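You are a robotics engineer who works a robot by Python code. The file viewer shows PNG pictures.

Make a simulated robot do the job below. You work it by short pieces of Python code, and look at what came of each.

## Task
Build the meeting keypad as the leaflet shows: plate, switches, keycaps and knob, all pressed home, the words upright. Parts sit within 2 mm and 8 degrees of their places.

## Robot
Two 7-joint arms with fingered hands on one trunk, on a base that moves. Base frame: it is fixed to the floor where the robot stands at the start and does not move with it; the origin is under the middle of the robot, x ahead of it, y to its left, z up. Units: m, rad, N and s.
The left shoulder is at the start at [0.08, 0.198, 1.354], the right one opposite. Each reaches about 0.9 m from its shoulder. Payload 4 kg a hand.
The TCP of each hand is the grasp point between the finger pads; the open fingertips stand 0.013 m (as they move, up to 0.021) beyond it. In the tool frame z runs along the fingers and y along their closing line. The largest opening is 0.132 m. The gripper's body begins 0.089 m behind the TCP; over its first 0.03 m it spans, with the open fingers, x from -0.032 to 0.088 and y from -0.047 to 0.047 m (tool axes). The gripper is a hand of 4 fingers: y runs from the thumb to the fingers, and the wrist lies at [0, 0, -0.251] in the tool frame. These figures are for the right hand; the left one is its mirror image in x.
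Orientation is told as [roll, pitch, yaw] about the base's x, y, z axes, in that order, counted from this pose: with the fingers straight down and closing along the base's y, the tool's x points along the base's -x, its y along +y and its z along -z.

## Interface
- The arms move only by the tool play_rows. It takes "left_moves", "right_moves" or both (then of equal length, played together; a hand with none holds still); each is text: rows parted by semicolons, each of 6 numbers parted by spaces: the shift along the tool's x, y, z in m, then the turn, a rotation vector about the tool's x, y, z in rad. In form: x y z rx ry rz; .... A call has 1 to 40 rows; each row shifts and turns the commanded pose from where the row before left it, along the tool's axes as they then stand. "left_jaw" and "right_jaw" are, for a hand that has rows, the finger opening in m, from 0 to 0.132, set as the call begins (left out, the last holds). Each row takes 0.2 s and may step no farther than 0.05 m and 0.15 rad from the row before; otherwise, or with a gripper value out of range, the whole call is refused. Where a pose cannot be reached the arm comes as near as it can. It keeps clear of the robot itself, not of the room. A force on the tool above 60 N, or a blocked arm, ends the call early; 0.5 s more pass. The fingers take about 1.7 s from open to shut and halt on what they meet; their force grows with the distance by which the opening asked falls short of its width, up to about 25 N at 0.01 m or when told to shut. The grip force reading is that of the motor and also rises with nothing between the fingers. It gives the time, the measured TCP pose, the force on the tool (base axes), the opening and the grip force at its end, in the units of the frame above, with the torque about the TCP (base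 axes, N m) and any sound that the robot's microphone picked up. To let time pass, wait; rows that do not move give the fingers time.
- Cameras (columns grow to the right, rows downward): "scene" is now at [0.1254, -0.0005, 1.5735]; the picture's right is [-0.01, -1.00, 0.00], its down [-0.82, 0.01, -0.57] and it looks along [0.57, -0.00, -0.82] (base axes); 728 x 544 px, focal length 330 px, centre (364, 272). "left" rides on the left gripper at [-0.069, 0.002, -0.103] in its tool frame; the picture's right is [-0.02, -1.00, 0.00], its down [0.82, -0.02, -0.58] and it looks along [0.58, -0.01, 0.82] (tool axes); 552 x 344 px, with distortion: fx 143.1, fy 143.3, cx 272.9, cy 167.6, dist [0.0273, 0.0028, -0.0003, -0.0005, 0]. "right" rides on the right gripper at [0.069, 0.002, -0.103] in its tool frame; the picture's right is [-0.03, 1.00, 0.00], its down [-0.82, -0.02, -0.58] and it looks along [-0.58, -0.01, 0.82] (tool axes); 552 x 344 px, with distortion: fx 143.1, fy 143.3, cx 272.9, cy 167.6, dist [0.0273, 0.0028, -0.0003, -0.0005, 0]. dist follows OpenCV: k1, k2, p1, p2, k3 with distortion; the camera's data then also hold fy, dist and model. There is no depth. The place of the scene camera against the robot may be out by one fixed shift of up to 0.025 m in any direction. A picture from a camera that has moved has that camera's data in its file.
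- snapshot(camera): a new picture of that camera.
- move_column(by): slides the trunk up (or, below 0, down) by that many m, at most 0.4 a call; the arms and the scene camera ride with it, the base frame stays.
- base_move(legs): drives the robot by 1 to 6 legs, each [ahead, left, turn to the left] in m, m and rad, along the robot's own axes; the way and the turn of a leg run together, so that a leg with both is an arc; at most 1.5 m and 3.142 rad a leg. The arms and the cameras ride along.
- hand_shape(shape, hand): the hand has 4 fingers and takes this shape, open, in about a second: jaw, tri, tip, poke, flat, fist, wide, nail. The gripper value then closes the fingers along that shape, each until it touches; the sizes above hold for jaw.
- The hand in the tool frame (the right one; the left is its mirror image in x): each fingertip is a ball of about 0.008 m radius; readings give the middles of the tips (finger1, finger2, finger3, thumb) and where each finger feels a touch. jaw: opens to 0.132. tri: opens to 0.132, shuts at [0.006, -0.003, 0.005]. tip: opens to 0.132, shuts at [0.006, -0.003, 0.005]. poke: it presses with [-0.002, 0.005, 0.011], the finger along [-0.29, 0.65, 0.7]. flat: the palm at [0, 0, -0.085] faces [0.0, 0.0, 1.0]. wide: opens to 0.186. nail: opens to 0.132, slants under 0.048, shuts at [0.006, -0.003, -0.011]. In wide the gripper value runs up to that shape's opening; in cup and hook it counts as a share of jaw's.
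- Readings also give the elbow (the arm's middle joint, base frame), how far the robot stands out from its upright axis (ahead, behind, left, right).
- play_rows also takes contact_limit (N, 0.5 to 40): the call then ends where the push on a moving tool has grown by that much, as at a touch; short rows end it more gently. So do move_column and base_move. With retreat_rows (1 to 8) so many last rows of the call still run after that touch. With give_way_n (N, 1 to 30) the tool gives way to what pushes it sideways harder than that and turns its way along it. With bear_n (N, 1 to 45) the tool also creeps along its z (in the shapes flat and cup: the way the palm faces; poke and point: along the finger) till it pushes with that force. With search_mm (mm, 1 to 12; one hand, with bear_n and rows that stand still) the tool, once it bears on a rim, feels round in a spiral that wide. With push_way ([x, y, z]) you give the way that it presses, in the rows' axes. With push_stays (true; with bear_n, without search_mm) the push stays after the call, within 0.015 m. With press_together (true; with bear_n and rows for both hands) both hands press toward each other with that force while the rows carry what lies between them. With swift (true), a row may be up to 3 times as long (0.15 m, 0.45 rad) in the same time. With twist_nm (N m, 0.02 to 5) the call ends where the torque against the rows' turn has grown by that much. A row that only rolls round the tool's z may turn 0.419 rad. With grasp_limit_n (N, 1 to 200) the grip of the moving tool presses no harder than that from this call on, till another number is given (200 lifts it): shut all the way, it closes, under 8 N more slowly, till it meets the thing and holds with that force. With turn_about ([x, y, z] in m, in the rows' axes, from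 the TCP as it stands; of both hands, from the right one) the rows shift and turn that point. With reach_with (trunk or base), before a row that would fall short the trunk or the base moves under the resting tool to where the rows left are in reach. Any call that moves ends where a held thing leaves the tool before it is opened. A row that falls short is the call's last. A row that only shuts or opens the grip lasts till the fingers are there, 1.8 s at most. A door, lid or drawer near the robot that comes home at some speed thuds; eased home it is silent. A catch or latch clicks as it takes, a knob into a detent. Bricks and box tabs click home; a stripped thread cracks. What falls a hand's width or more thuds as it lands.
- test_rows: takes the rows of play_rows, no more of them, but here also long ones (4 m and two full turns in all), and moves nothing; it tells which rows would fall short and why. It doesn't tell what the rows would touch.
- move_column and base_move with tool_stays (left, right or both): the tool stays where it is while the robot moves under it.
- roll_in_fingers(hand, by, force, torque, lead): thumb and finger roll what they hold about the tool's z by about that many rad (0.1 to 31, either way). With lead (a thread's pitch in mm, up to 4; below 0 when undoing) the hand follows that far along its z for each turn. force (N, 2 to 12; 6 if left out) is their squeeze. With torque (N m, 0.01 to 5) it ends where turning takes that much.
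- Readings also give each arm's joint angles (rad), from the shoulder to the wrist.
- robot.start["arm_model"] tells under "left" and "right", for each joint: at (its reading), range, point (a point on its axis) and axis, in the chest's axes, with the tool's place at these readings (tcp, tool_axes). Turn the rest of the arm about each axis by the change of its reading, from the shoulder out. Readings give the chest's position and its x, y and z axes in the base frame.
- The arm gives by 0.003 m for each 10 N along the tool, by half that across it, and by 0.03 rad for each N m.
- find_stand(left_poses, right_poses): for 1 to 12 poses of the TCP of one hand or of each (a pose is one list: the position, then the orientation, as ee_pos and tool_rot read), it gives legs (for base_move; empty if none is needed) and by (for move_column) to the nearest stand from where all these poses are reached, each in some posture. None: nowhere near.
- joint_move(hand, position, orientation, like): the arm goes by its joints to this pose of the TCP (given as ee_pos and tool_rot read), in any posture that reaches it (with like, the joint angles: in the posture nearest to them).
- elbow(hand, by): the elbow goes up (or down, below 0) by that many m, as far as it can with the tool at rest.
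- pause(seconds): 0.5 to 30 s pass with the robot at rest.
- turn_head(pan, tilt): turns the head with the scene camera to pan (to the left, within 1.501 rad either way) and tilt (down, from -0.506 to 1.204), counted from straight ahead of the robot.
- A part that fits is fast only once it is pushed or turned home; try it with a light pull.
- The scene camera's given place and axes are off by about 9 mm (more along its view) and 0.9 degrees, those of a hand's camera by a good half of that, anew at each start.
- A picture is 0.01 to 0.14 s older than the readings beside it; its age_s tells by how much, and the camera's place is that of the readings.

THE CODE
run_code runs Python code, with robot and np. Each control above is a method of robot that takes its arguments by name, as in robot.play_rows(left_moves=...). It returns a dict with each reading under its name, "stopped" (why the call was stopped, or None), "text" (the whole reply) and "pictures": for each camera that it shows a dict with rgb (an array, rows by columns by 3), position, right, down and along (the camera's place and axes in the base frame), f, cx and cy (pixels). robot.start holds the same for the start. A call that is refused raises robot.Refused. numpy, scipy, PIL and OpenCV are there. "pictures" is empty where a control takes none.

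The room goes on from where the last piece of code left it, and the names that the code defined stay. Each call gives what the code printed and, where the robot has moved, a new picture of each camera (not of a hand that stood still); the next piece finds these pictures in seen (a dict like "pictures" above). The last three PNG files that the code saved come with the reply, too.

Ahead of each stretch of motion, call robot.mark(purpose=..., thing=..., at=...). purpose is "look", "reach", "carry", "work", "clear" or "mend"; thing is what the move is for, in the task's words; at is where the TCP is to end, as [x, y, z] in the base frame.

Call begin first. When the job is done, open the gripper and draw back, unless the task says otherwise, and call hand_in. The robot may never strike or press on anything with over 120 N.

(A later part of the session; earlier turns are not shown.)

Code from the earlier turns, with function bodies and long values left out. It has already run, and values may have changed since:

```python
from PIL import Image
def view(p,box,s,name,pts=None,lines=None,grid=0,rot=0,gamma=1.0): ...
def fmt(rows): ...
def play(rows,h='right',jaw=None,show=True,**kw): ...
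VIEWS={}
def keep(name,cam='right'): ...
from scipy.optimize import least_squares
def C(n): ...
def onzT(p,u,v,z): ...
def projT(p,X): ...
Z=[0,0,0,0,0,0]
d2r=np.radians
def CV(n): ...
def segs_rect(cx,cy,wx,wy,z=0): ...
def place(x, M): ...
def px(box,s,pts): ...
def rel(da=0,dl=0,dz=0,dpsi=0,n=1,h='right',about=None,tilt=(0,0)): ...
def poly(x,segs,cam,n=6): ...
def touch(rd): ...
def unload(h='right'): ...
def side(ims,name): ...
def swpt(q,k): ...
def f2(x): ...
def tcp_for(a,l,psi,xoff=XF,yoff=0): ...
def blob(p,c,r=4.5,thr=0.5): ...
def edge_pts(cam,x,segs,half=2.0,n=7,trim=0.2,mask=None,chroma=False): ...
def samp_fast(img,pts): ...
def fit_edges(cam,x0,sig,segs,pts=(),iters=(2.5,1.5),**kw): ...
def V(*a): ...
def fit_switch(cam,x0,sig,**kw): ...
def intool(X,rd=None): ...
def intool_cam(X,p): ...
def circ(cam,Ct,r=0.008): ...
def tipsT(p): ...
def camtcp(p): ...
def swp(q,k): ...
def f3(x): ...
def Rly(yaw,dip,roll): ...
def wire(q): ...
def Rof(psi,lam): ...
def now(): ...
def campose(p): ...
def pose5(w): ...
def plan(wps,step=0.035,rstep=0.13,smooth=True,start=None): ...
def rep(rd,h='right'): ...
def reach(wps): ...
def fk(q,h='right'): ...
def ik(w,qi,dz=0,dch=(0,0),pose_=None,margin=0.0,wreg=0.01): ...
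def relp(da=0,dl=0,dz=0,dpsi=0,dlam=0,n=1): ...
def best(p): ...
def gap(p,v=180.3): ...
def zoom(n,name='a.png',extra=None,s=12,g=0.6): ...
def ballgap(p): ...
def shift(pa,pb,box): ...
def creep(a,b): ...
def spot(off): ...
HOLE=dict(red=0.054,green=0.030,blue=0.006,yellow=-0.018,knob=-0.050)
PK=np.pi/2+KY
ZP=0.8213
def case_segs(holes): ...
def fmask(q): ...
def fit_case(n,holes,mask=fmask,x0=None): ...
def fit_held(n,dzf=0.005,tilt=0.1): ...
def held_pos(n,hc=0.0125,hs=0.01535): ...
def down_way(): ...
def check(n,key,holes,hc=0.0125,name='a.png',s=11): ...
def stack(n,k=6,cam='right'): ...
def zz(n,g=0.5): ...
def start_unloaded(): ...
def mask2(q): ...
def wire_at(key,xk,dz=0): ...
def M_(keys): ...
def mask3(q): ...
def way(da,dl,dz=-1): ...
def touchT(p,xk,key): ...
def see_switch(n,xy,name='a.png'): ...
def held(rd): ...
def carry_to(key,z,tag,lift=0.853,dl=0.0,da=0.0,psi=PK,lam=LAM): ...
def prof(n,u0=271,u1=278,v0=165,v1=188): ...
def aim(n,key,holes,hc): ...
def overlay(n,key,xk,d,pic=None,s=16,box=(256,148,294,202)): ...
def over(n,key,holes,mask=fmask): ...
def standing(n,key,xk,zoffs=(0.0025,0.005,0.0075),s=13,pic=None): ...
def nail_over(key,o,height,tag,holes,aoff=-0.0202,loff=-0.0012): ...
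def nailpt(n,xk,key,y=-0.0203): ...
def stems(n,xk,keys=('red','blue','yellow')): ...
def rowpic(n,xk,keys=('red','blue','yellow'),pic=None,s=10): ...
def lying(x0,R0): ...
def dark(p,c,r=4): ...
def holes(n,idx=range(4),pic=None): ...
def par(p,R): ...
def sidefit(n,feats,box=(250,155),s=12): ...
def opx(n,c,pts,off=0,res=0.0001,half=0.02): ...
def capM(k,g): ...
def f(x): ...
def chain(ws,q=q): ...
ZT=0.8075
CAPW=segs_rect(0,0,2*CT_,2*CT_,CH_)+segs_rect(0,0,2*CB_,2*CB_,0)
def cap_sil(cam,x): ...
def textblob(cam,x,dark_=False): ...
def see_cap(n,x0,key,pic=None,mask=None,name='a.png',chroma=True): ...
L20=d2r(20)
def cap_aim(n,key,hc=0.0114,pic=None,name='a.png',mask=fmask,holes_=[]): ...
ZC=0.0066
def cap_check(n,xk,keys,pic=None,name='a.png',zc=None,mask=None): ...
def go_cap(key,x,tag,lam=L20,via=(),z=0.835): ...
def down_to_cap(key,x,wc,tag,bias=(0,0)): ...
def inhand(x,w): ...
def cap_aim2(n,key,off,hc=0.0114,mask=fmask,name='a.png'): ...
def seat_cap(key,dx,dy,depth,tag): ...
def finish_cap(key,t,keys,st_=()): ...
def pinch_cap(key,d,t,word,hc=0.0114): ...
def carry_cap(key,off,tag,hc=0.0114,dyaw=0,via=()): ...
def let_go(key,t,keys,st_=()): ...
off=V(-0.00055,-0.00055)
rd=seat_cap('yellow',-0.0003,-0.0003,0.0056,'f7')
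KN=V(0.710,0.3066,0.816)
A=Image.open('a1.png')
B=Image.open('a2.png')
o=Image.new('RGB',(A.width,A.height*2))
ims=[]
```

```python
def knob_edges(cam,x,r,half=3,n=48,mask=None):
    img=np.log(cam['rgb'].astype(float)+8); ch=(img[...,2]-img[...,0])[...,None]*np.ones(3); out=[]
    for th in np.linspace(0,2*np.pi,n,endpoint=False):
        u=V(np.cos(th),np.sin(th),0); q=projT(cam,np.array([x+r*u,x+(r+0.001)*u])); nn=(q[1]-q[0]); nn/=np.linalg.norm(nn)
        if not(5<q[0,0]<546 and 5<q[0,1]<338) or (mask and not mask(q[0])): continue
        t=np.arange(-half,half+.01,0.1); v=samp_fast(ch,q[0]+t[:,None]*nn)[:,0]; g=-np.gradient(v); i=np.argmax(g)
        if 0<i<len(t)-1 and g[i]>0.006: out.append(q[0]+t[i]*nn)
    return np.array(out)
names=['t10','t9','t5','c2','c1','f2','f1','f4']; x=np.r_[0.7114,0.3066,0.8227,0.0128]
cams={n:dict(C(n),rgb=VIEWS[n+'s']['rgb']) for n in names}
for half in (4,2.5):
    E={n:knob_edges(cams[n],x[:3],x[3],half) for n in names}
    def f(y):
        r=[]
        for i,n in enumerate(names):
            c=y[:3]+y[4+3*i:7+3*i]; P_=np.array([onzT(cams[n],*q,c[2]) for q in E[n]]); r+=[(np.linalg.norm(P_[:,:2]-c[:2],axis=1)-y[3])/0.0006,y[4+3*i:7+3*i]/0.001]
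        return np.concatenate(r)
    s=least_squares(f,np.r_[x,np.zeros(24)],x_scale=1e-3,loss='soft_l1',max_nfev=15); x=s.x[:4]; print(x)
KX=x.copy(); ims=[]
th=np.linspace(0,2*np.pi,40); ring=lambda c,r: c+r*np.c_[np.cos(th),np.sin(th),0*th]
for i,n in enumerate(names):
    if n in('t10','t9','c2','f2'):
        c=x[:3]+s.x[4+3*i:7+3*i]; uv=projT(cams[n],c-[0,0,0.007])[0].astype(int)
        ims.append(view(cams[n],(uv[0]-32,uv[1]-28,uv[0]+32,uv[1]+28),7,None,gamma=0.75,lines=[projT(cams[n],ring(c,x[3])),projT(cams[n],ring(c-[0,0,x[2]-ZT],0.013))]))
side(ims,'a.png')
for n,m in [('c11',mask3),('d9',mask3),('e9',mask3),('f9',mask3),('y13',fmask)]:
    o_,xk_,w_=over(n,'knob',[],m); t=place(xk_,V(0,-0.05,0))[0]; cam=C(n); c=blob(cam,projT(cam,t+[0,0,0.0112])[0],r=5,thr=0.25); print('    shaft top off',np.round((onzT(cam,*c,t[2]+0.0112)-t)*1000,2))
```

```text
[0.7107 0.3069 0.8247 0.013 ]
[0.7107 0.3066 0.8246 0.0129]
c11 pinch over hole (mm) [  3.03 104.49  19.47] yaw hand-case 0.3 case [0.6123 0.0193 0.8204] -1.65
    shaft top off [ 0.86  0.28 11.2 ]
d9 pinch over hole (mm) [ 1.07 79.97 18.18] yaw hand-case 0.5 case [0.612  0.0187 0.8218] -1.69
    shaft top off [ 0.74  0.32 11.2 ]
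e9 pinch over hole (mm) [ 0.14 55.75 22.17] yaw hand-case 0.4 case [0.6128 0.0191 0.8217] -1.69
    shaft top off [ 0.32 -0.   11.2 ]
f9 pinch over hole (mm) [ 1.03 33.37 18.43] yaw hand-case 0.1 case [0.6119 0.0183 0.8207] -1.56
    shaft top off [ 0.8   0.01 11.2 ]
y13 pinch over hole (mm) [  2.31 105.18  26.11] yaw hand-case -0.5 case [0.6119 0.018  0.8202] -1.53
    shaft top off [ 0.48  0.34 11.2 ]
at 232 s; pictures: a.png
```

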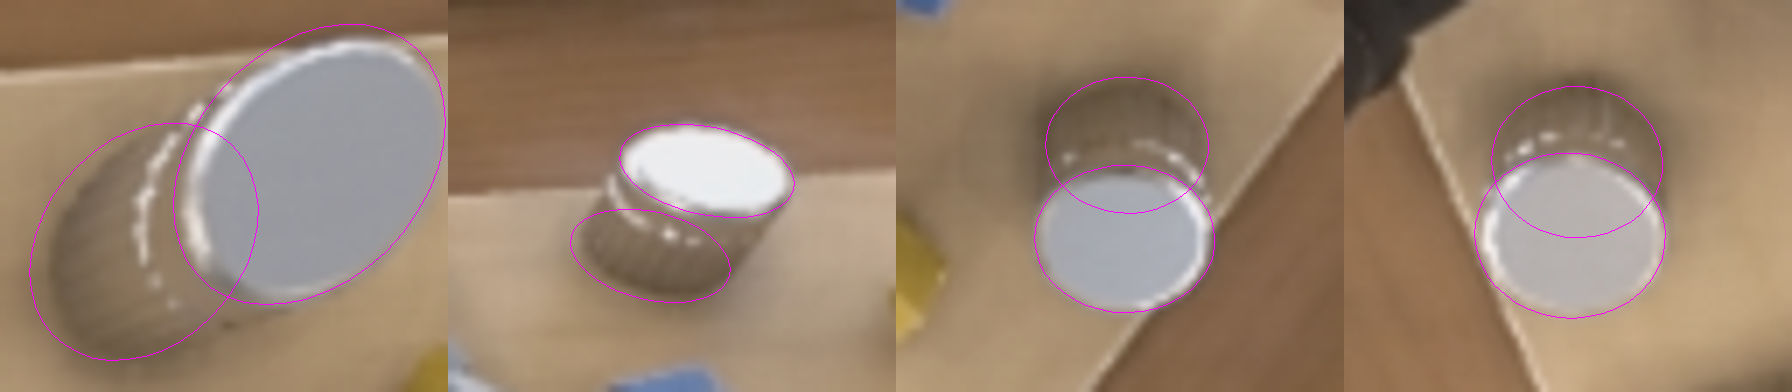

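```python
w=now(); ps=PK
wps=[(w[0],w[1]+0.001,w[2]+0.018,w[3],w[4]),(w[0]+0.008,w[1]+0.035,0.868,w[3],w[4]),(KX[0]-0.008,KX[1]-0.035,0.862,ps,L20),(KX[0],KX[1]-0.003,0.849,ps,L20),(KX[0],KX[1],0.841,ps,L20)]
rows=plan(wps,step=0.032); print(len(rows),robot.test_rows(right_moves=fmt(rows))['text'].split('\n')[0])
robot.mark(purpose='reach',thing='knob',at=pose5((KX[0],KX[1],0.8205,ps,L20))[0].tolist())
rd=play(rows+[Z],jaw=0.038); keep('k1'); stack('k1',4)
def see_knob(n,c0,name='a.png',mask=None,extra=()):
    cam=dict(C(n),rgb=VIEWS[n+'s' if n+'s' in VIEWS else n]['rgb']); wc=par(*campose(VIEWS[n])); c=np.array(c0,float); r=0.0126
    for half in (4,2.5,1.8):
        E=knob_edges(cam,c,r,half,mask=mask); P_=np.array([onzT(cam,*q,c[2]) for q in E])
        s=least_squares(lambda y:np.r_[(np.linalg.norm(P_[:,:2]-y[:2],axis=1)-y[2])/0.0004,(y[2]-0.0126)/0.0005],np.r_[c[:2],r],x_scale=1e-3,loss='soft_l1'); c[:2]=s.x[:2]; r=s.x[2]
    print(n,'knob top',c,'r %.1f'%(r*1000),len(E),'top - pinch (mm)',np.round((c-wc[:3])*1000,2),'z cam/best %.4f %.4f'%(wc[2],best(VIEWS[n])[2]))
    box=(243,148,307,204)
    side([view(cam,box,13,None,gamma=0.7),view(cam,box,13,None,gamma=0.7,lines=[projT(cam,ring(c,r)),projT(cam,ring(c-[0,0,0.0165],0.013))]+list(extra),pts=E)],name); return c,wc
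kc,wc=see_knob('k1',[KX[0],KX[1],0.8242])
```

```text
12 every row is in reach
t 235.0 stop: None | pinch [0.7101 0.3063 0.8407] psi 88.3 lean 20.3 F [ 0.1 -0.4  0.6] w 0.0373 grip 0.0
differences [np.float64(1.61), np.float64(8.11), np.float64(0.81)]
k1 knob top [0.7111 0.3058 0.8242] r 12.6 48 top - pinch (mm) [  0.68  -0.65 -15.27] z cam/best 0.8395 0.8401
at 235 s; pictures: scene, right, a.png
```

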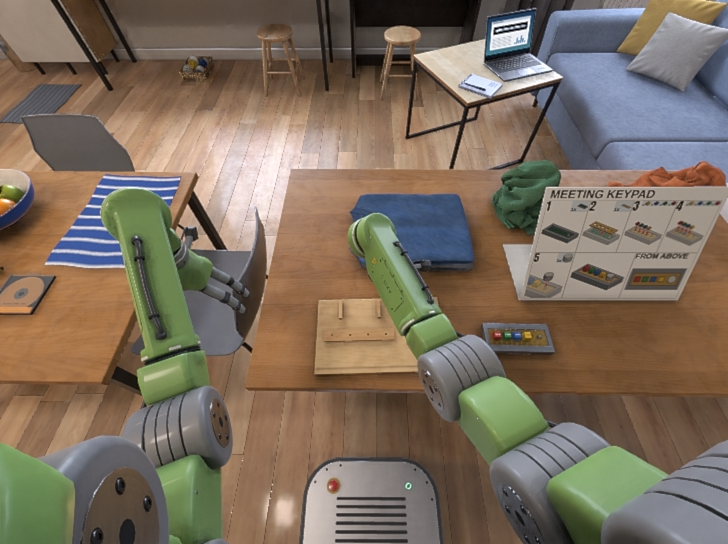

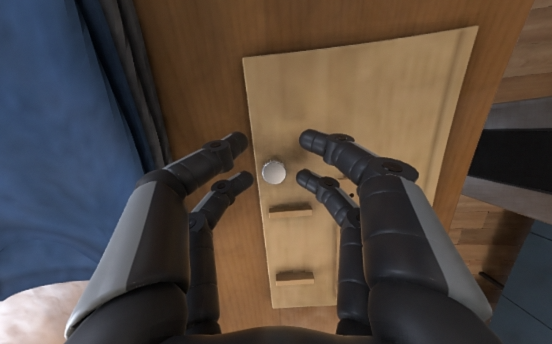

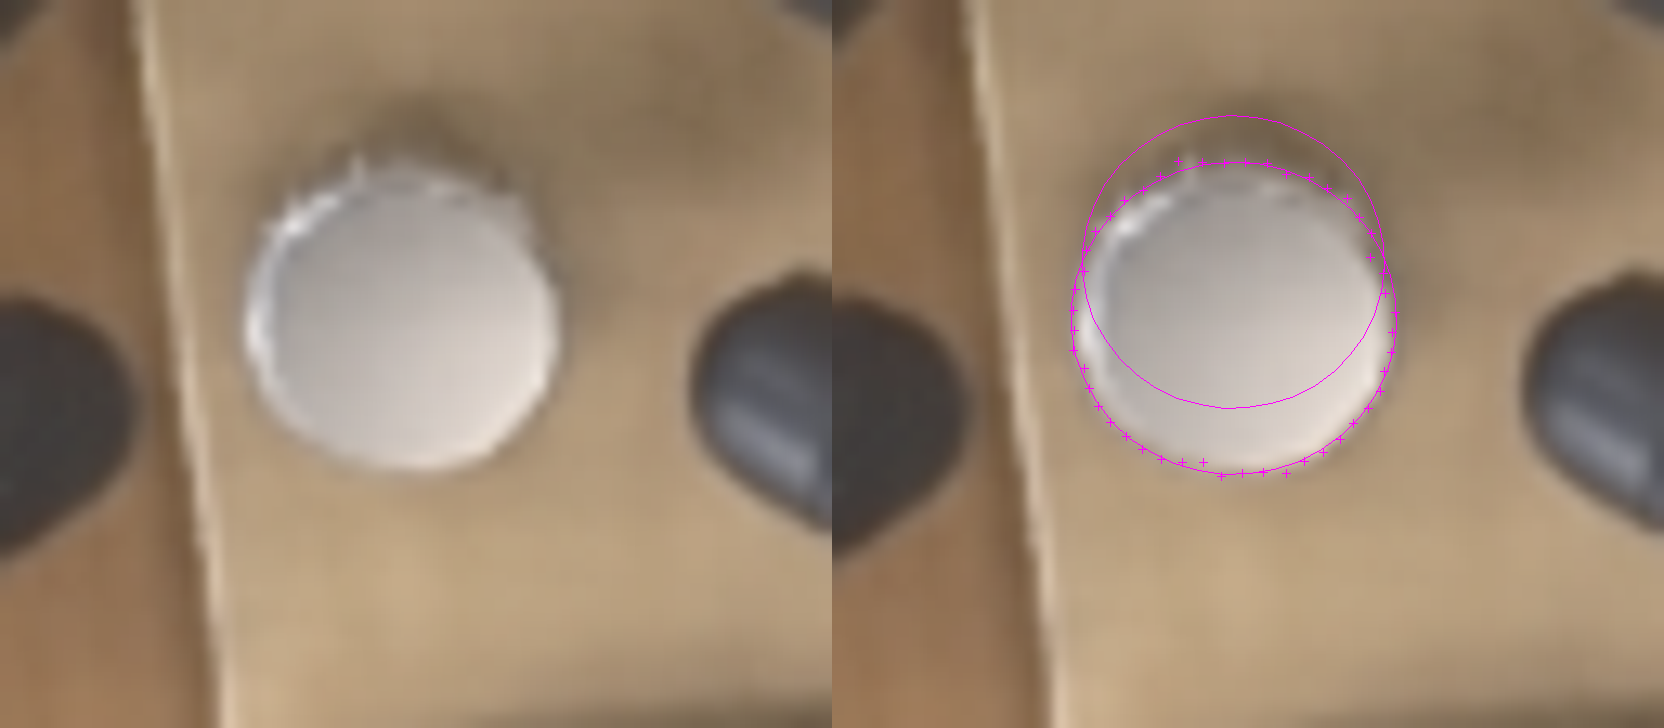

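```python
w=now(); rd=play(plan([tuple(w+[0.0003,-0.0003,-0.0193,0,0])],step=0.007)+[Z]); keep('k2'); stack('k2',4)
kc,wc=see_knob('k2',kc)
```

```text
t 236.2 stop: None | pinch [0.7106 0.3066 0.8208] psi 88.3 lean 20.3 F [-0.4 -0.3  1.5] w 0.0373 grip 0.1
differences [np.float64(6.83), np.float64(1.32), np.float64(10.43)]
k2 knob top [0.7101 0.3065 0.8242] r 12.5 47 top - pinch (mm) [-0.31 -0.08  3.46] z cam/best 0.8207 0.8207
at 236 s; pictures: scene, right, a.png
```

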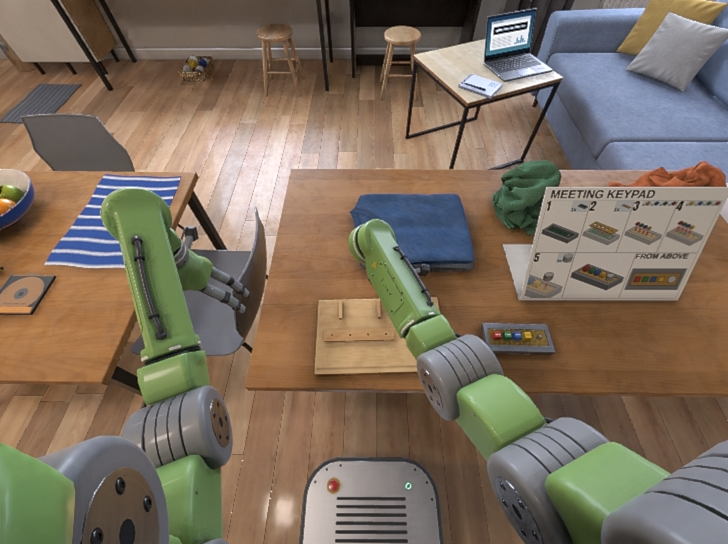

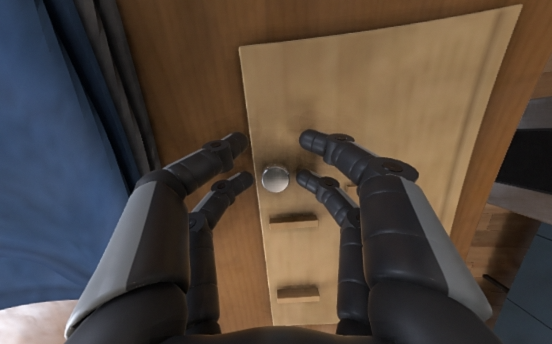

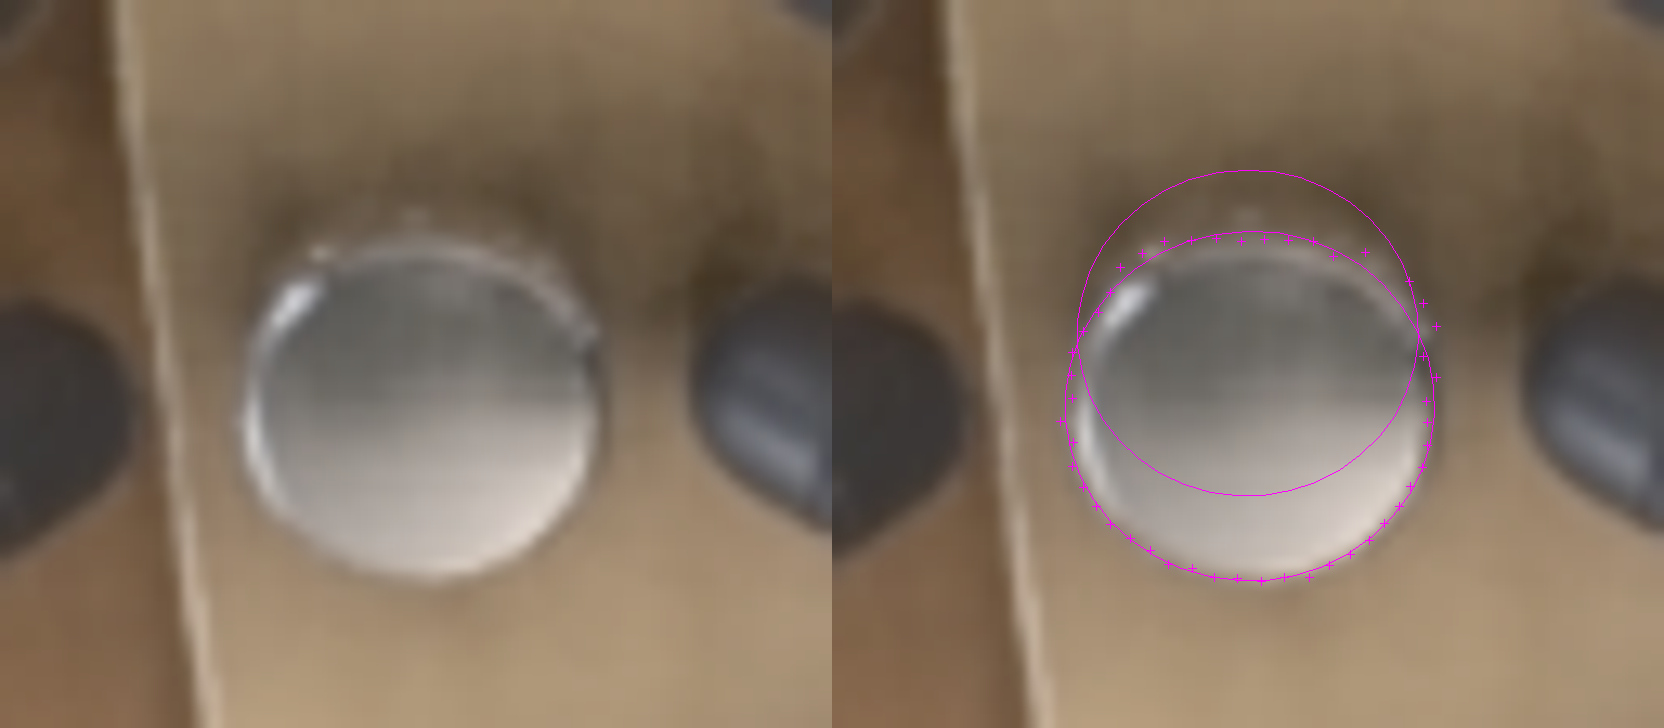

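```python
rd=play([Z]*2,jaw=0.0,grasp_limit_n=4.0); keep('k3'); print(rd['right_fingertips'])
if held(rd):
    robot.mark(purpose='carry',thing='knob',at=pose5((*spot(HOLE['knob']),0.836,PK,L20))[0].tolist())
    rd=play(relp(0,0,0.006,n=2)+[Z]); keep('k4'); stack('k4',4); print(rd['right_fingertips'])
    w=par(*campose(VIEWS['k4'])); km=lambda q: not(172<q[1]<186)
    kh,wh=see_knob('k4',w[:3]+[0,0,0.0035],mask=km)
    side([view(VIEWS[n],(250,155,300,200),12,None,gamma=0.6) for n in ('k2s','k3','k4s')],'b.png')
```

```text
t 241.6 stop: None | pinch [0.7106 0.3067 0.8209] psi 88.4 lean 20.3 F [ 0.2  0.9 -0.3] w 0.0053 grip 4.2
    right_touch: [-, [-0.0195, 0.0121, 0.0057], [-0.0178, -0.0125, 0.0054], -]
[[0.018, 0.0044, 0.0044], [-0.0172, 0.0195, 0.005], [-0.0182, -0.0182, 0.0053], [0.0177, -0.0072, 0.0057]]
t 242.3 stop: None | pinch [0.7118 0.3067 0.8268] psi 88.5 lean 20.2 F [ 0.5  0.9 -0.5] w 0.0053 grip 3.7
    right_touch: [-, [-0.0191, 0.0134, 0.007], [-0.0186, -0.0115, 0.006], -]
differences [np.float64(4.8), np.float64(2.04), np.float64(4.39)]
[[0.018, 0.0044, 0.0044], [-0.0172, 0.0195, 0.005], [-0.0182, -0.0182, 0.0053], [0.0177, -0.0072, 0.0057]]
k4 knob top [0.7118 0.3064 0.8298] r 12.5 30 top - pinch (mm) [-0.3   0.02  3.5 ] z cam/best 0.8263 0.8265
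at 242 s; pictures: scene, right, a.png, b.png
```

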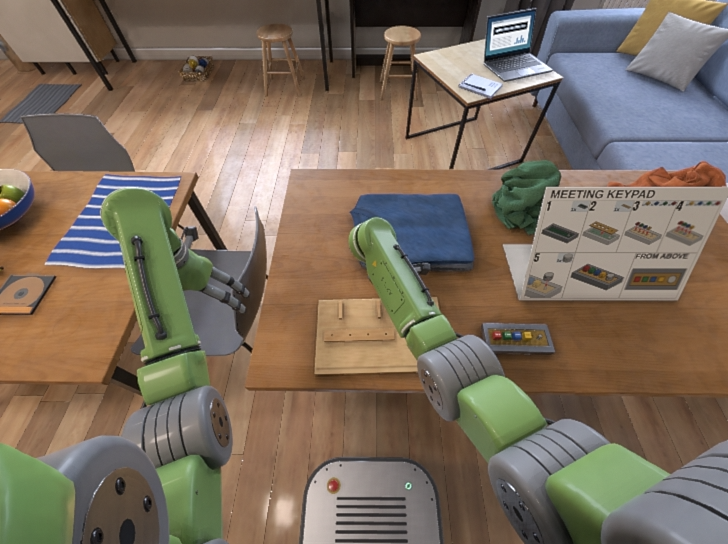

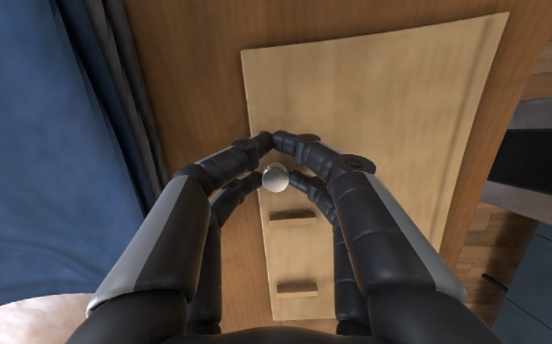

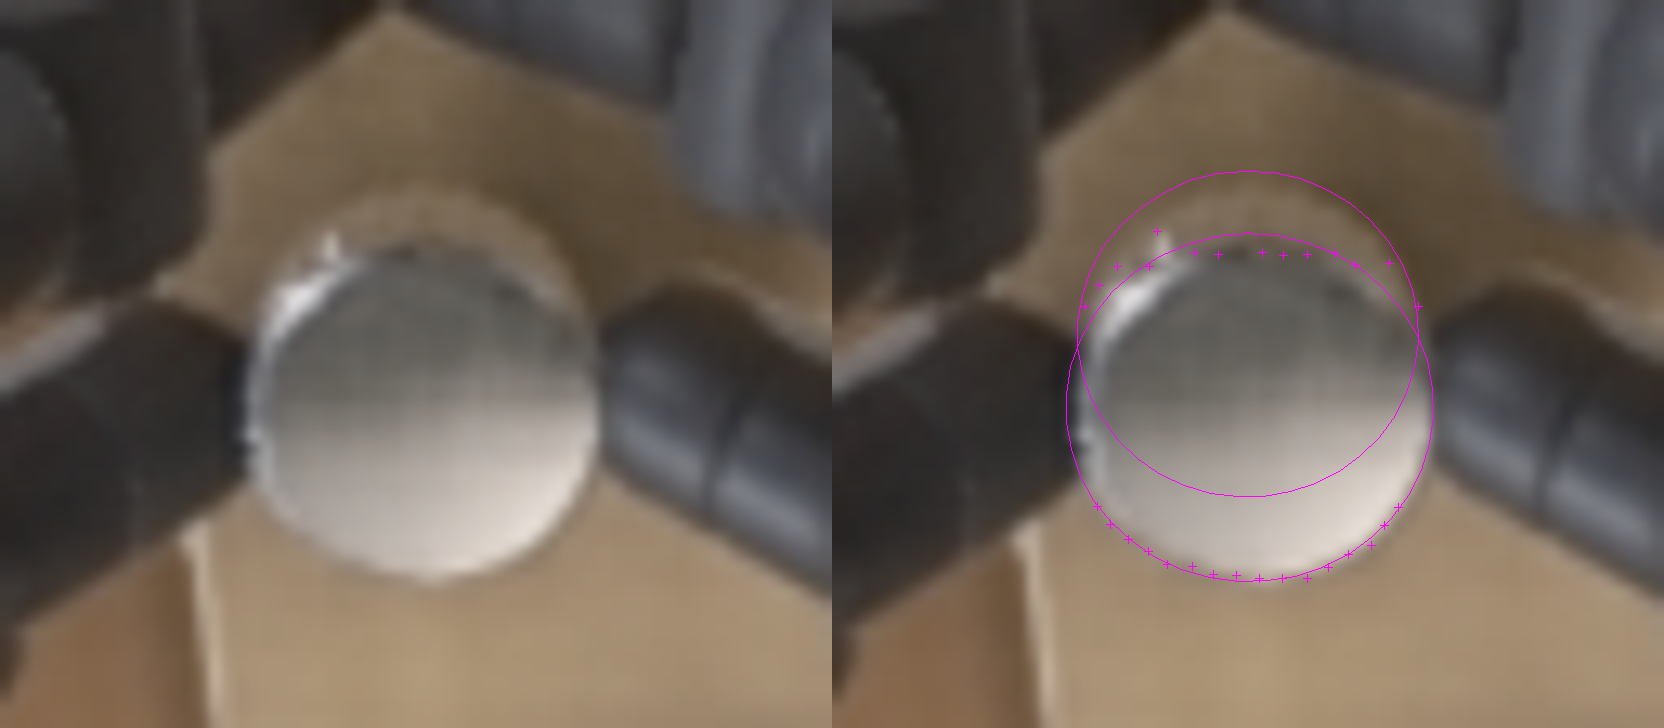

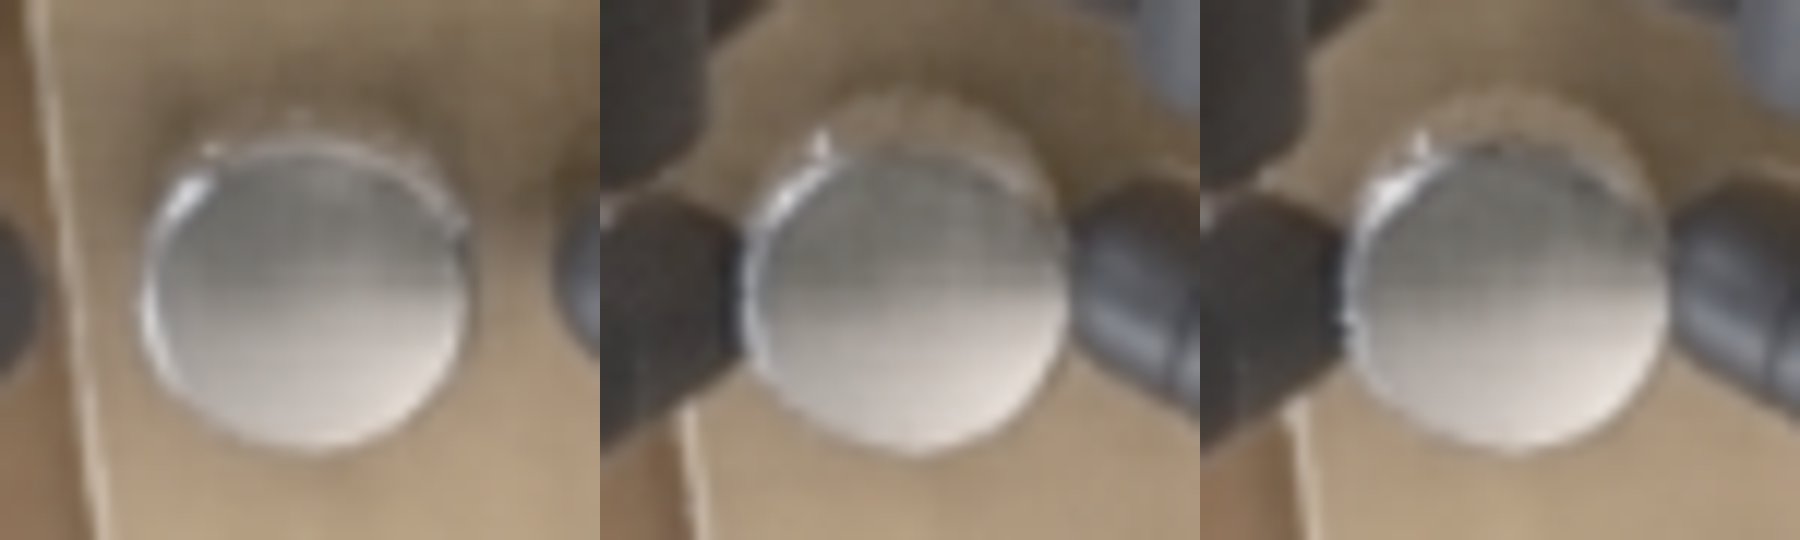

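```python
off=V(-0.0005,0.0002); HK=0.0132; w=now(); h=spot(HOLE['knob'])-off+[0.0002,0.0003]
rows=plan([(w[0],w[1]-0.003,0.845,PK,L20),(w[0]-0.014,w[1]-0.04,0.865,PK,L20),(h[0]+0.006,h[1]+0.04,0.870,PK,L20),(h[0],h[1]+0.003,0.863,PK,L20),(h[0],h[1],ZP+0.0135+HK,PK,L20)],step=0.028)
rd=play(rows+[Z]); keep('k5'); stack('k5',4)
def knob_aim(n,mask=fmask,name='a.png'):
    o,xk,w=over(n,'knob',[],mask); cam=dict(C(n)); cam['rgb']=VIEWS[n+'s' if n+'s' in VIEWS else n]['rgb']; t=place(xk,V(0,HOLE['knob'],0))[0]
    c=V(w[0]+off[0],w[1]+off[1],w[2]-HK); print('   knob foot over hole (mm)',np.round((c-t)*1000,2),'slip',shift(VIEWS['k4'],VIEWS[n],(264,182,286,195)))
    L=[projT(cam,place(np.r_[place(xk,V(0,HOLE[k],ZC))[0],xk[3],0,0],np.array(s_))) for k in ('yellow','blue','green','red') for s_ in CAPW[:4]]+poly(xk,segs_rect(0,0,0.0432,0.1412,0.001),cam)+[projT(cam,ring(c,0.012)),projT(cam,ring(c+[0,0,0.0167],0.012))]
    box=(240,140,312,250); side([view(cam,box,9,None,gamma=0.55),view(cam,box,9,None,gamma=0.55,lines=L)],name); return c-t,xk
d,xk=knob_aim('k5')
```

```text
t 245.9 stop: None | pinch [ 0.6098 -0.032   0.8482] psi 88.4 lean 19.7 F [-0.2 -0.3 -0.7] w 0.0049 grip 4.5
    right_touch: [-, [-0.0197, 0.0135, 0.0057], [-0.0186, -0.0125, 0.0055], -]
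differences [np.float64(4.73), np.float64(0.8), np.float64(2.15)]
k5 pinch over hole (mm) [-0.8  -1.74 26.7 ] yaw hand-case 0.0 case [0.6132 0.0187 0.8211] -1.64
   knob foot over hole (mm) [-1.3  -1.54 13.5 ] slip [-2.41 -0.71]
at 246 s; pictures: scene, right, a.png
```

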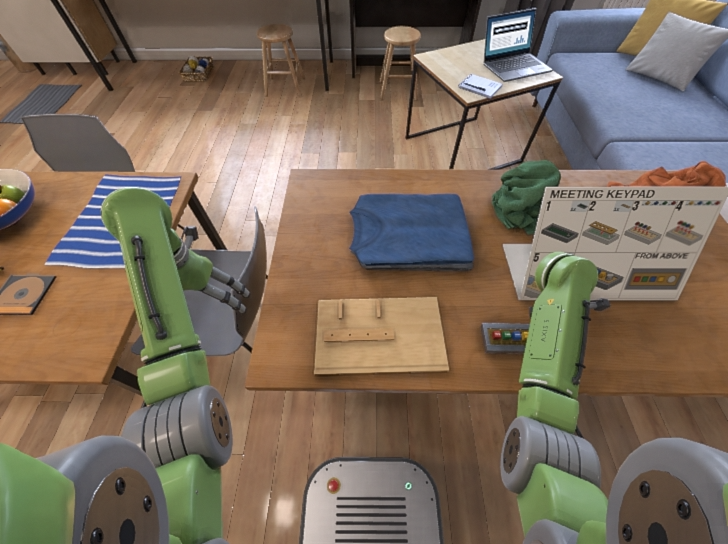

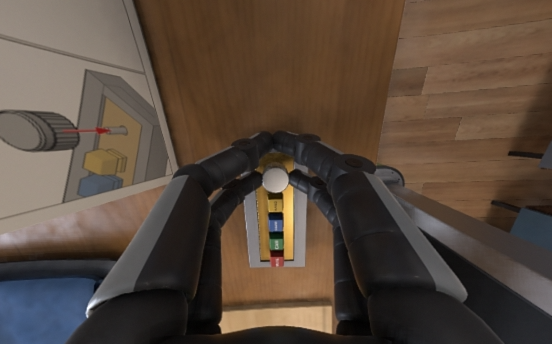

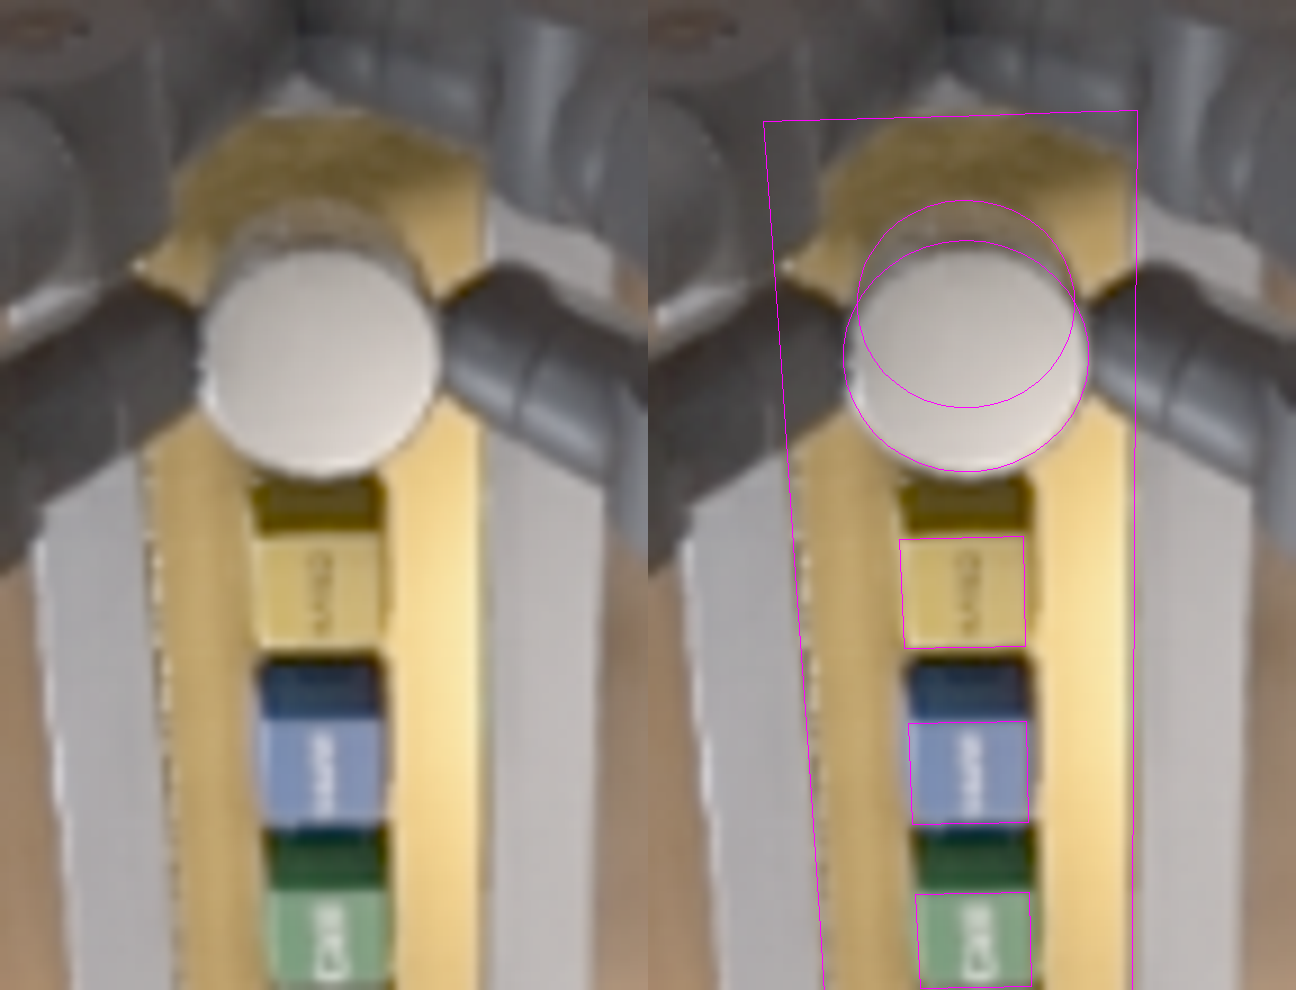

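```python
rd=play(relp(0.0010,0.0013,-0.0018,n=2)+[Z]); keep('k6'); stack('k6',4)
d,xk=knob_aim('k6'); cap_check('k6',xk,['red','green','blue','yellow'],'k6s',name='b.png')
```

```text
t 246.5 stop: None | pinch [ 0.6087 -0.0307  0.8468] psi 88.4 lean 19.7 F [ 0.2  0.8 -0.2] w 0.0049 grip 3.9
    right_touch: [-, [-0.0192, 0.0124, 0.0051], [-0.0177, -0.0118, 0.0061], -]
differences [np.float64(1.48), np.float64(9.04), np.float64(6.49)]
k6 pinch over hole (mm) [-0.58 -0.14 24.73] yaw hand-case 0.1 case [0.6128 0.0187 0.8211] -1.70
   knob foot over hole (mm) [-1.08  0.06 11.53] slip [-2.55 -0.68]
red top off (mm) [-0.75  0.37] yaw 1.5 [0.19, -0.13, 0.16, -0.09] text (array([-0.52,  1.47]), np.float64(-2.7))
green top off (mm) [-1.42  0.54] yaw -0.3 [-0.0, -0.12, -0.06, -0.1] text (array([-0.55, -0.39]), np.float64(4.0))
blue top off (mm) [-0.09  0.26] yaw 2.6 [-0.06, -0.2, -0.07, -0.84] text (array([-0.34,  0.03]), np.float64(0.6))
yellow top off (mm) [0.21 0.32] yaw -0.8 [-0.18, -0.1, -0.2, -0.11] text (array([-0.61, -0.88]), np.float64(0.3))
at 247 s; pictures: scene, a.png, b.png
```

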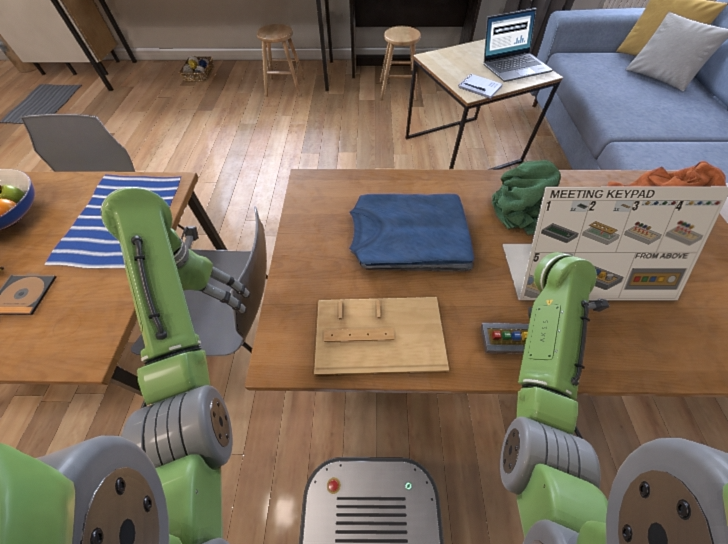

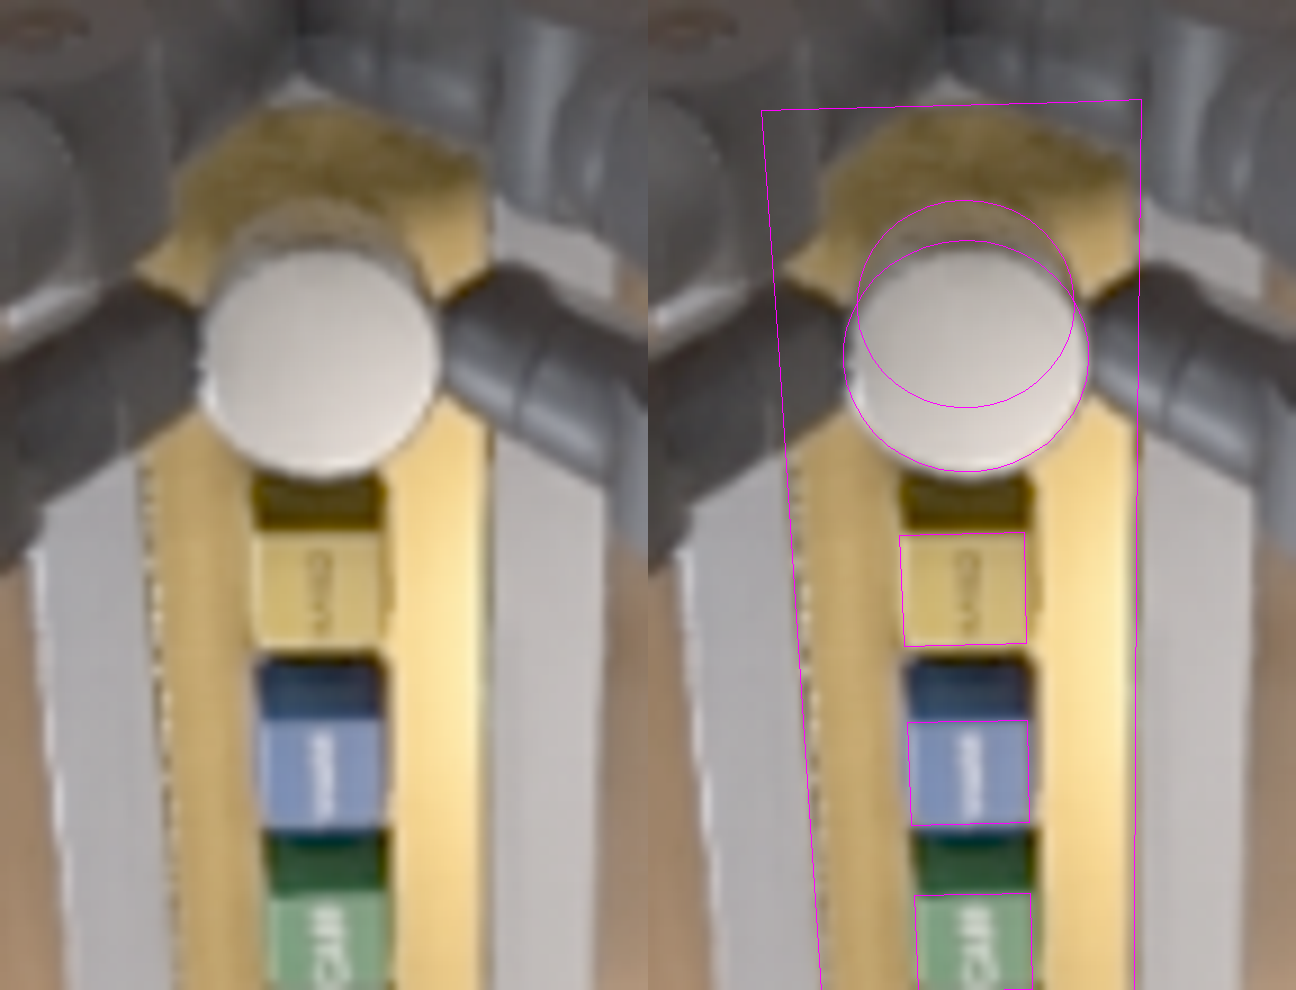

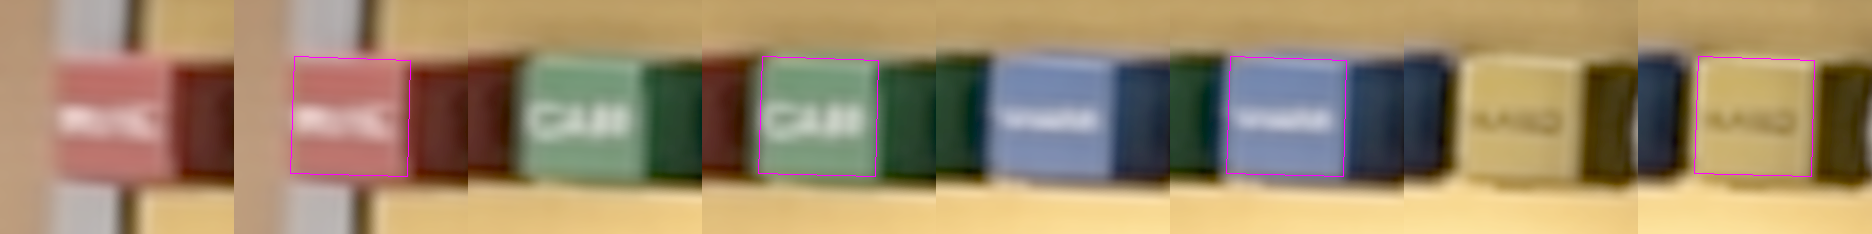

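```python
w=now(); robot.mark(purpose='work',thing='knob',at=pose5(w+[0.0008,0,-0.010,0,0])[0].tolist())
rows=plan([tuple(w+[0.0008,-0.0001,-0.0003,0,0]),tuple(w+[0.0008,-0.0001,-0.0115,0,0])],step=0.0012,smooth=False)
rd=play(rows+[Z,Z],contact_limit=3.0); keep('k7'); stack('k7',3); print(rd.get('right_mean force'))
d,xk=knob_aim('k7')
```

```text
t 249.3 stop: None | pinch [ 0.6109 -0.0309  0.8358] psi 88.4 lean 19.8 F [-0.5  0.5  2.4] w 0.0047 grip 3.9
    right_touch: [-, [-0.0197, 0.0131, 0.0062], [-0.0182, -0.0109, 0.0061], -]
differences [np.float64(3.21), np.float64(2.26)]
[-0.1, -0.57, 2.44]
k7 pinch over hole (mm) [ 0.65 -0.93 14.88] yaw hand-case -0.0 case [0.6132 0.0197 0.8207] -1.59
   knob foot over hole (mm) [ 0.15 -0.73  1.68] slip [-2.05 -0.64]
at 249 s; pictures: scene, right, a.png
```

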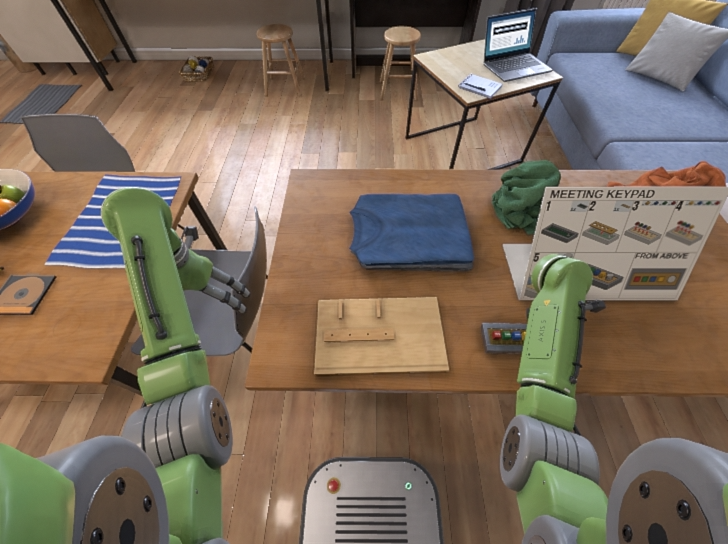

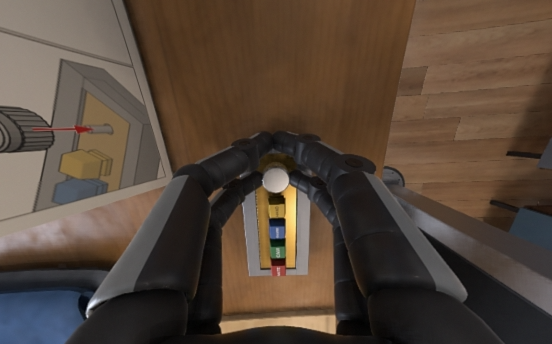

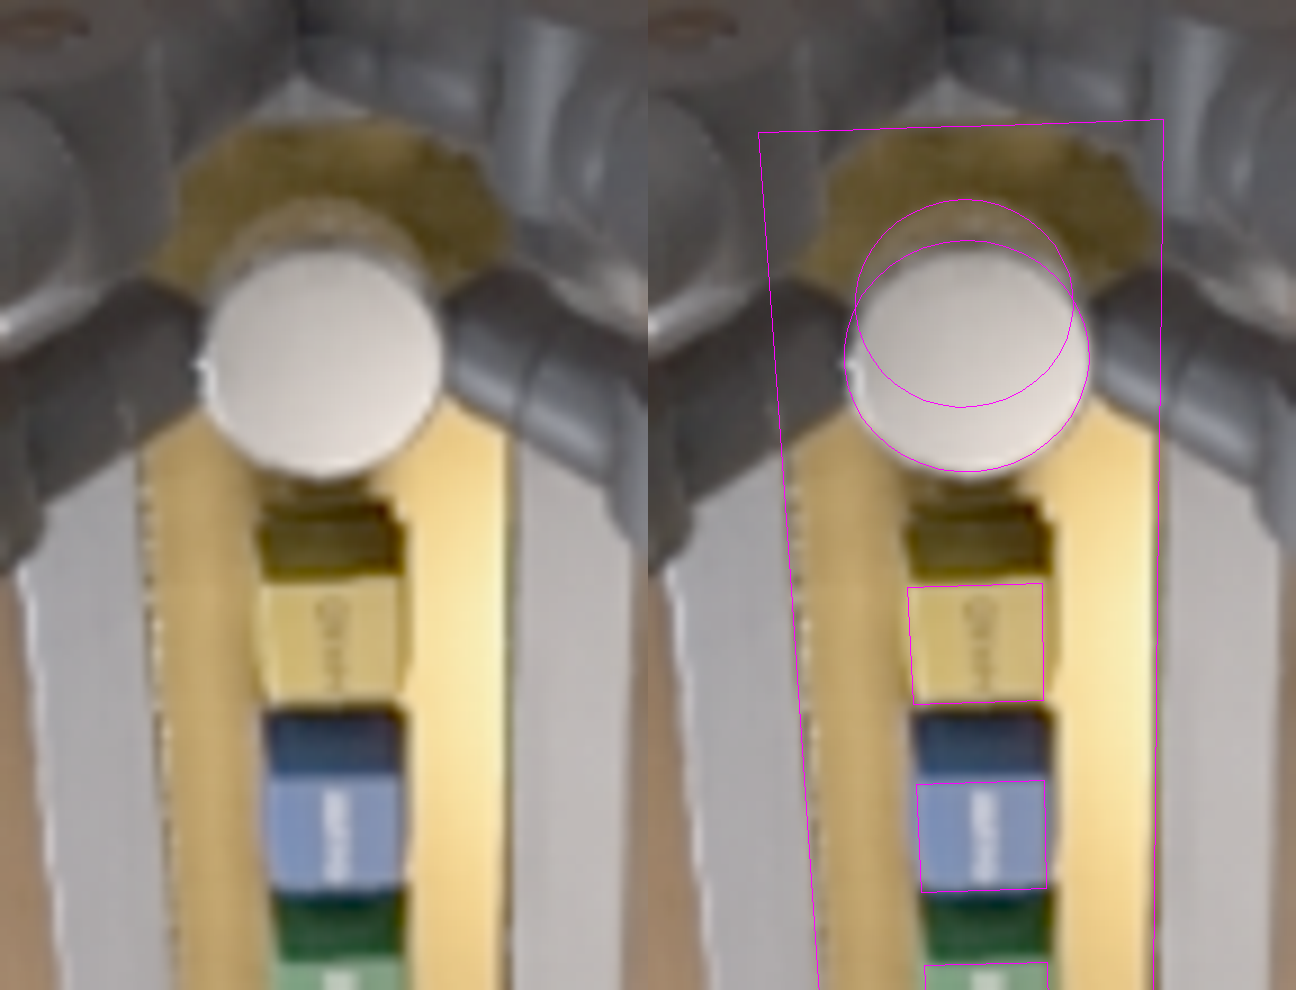

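```python
rd=play([Z]*7,jaw=0.0,grasp_limit_n=12,bear_n=10,push_way=way(-0.17,0.03)); keep('k8'); stack('k8',3); print(rd.get('right_mean force'),rd['right_fingertips'])
d,xk=knob_aim('k8')
```

```text
t 251.0 stop: None | pinch [ 0.6109 -0.0307  0.8317] psi 88.4 lean 19.8 F [ 1.4 -1.  10.1] w 0.0052 grip 11.3
    right_touch: [-, [-0.0194, 0.013, 0.0046], [-0.0177, -0.0115, 0.0046], -]
    heard: snap
differences [np.float64(6.36), np.float64(6.53)]
[1.04, -1.15, 7.24] [[0.018, 0.0044, 0.0044], [-0.0181, 0.0184, 0.0051], [-0.0181, -0.0167, 0.006], [0.0177, -0.0062, 0.0045]]
k8 pinch over hole (mm) [ 0.43 -1.71 11.38] yaw hand-case 0.0 case [0.6131 0.0195 0.821 ] -1.67
   knob foot over hole (mm) [-0.07 -1.51 -1.82] slip [-1.37  1.48]
at 251 s; pictures: scene, right, a.png
```

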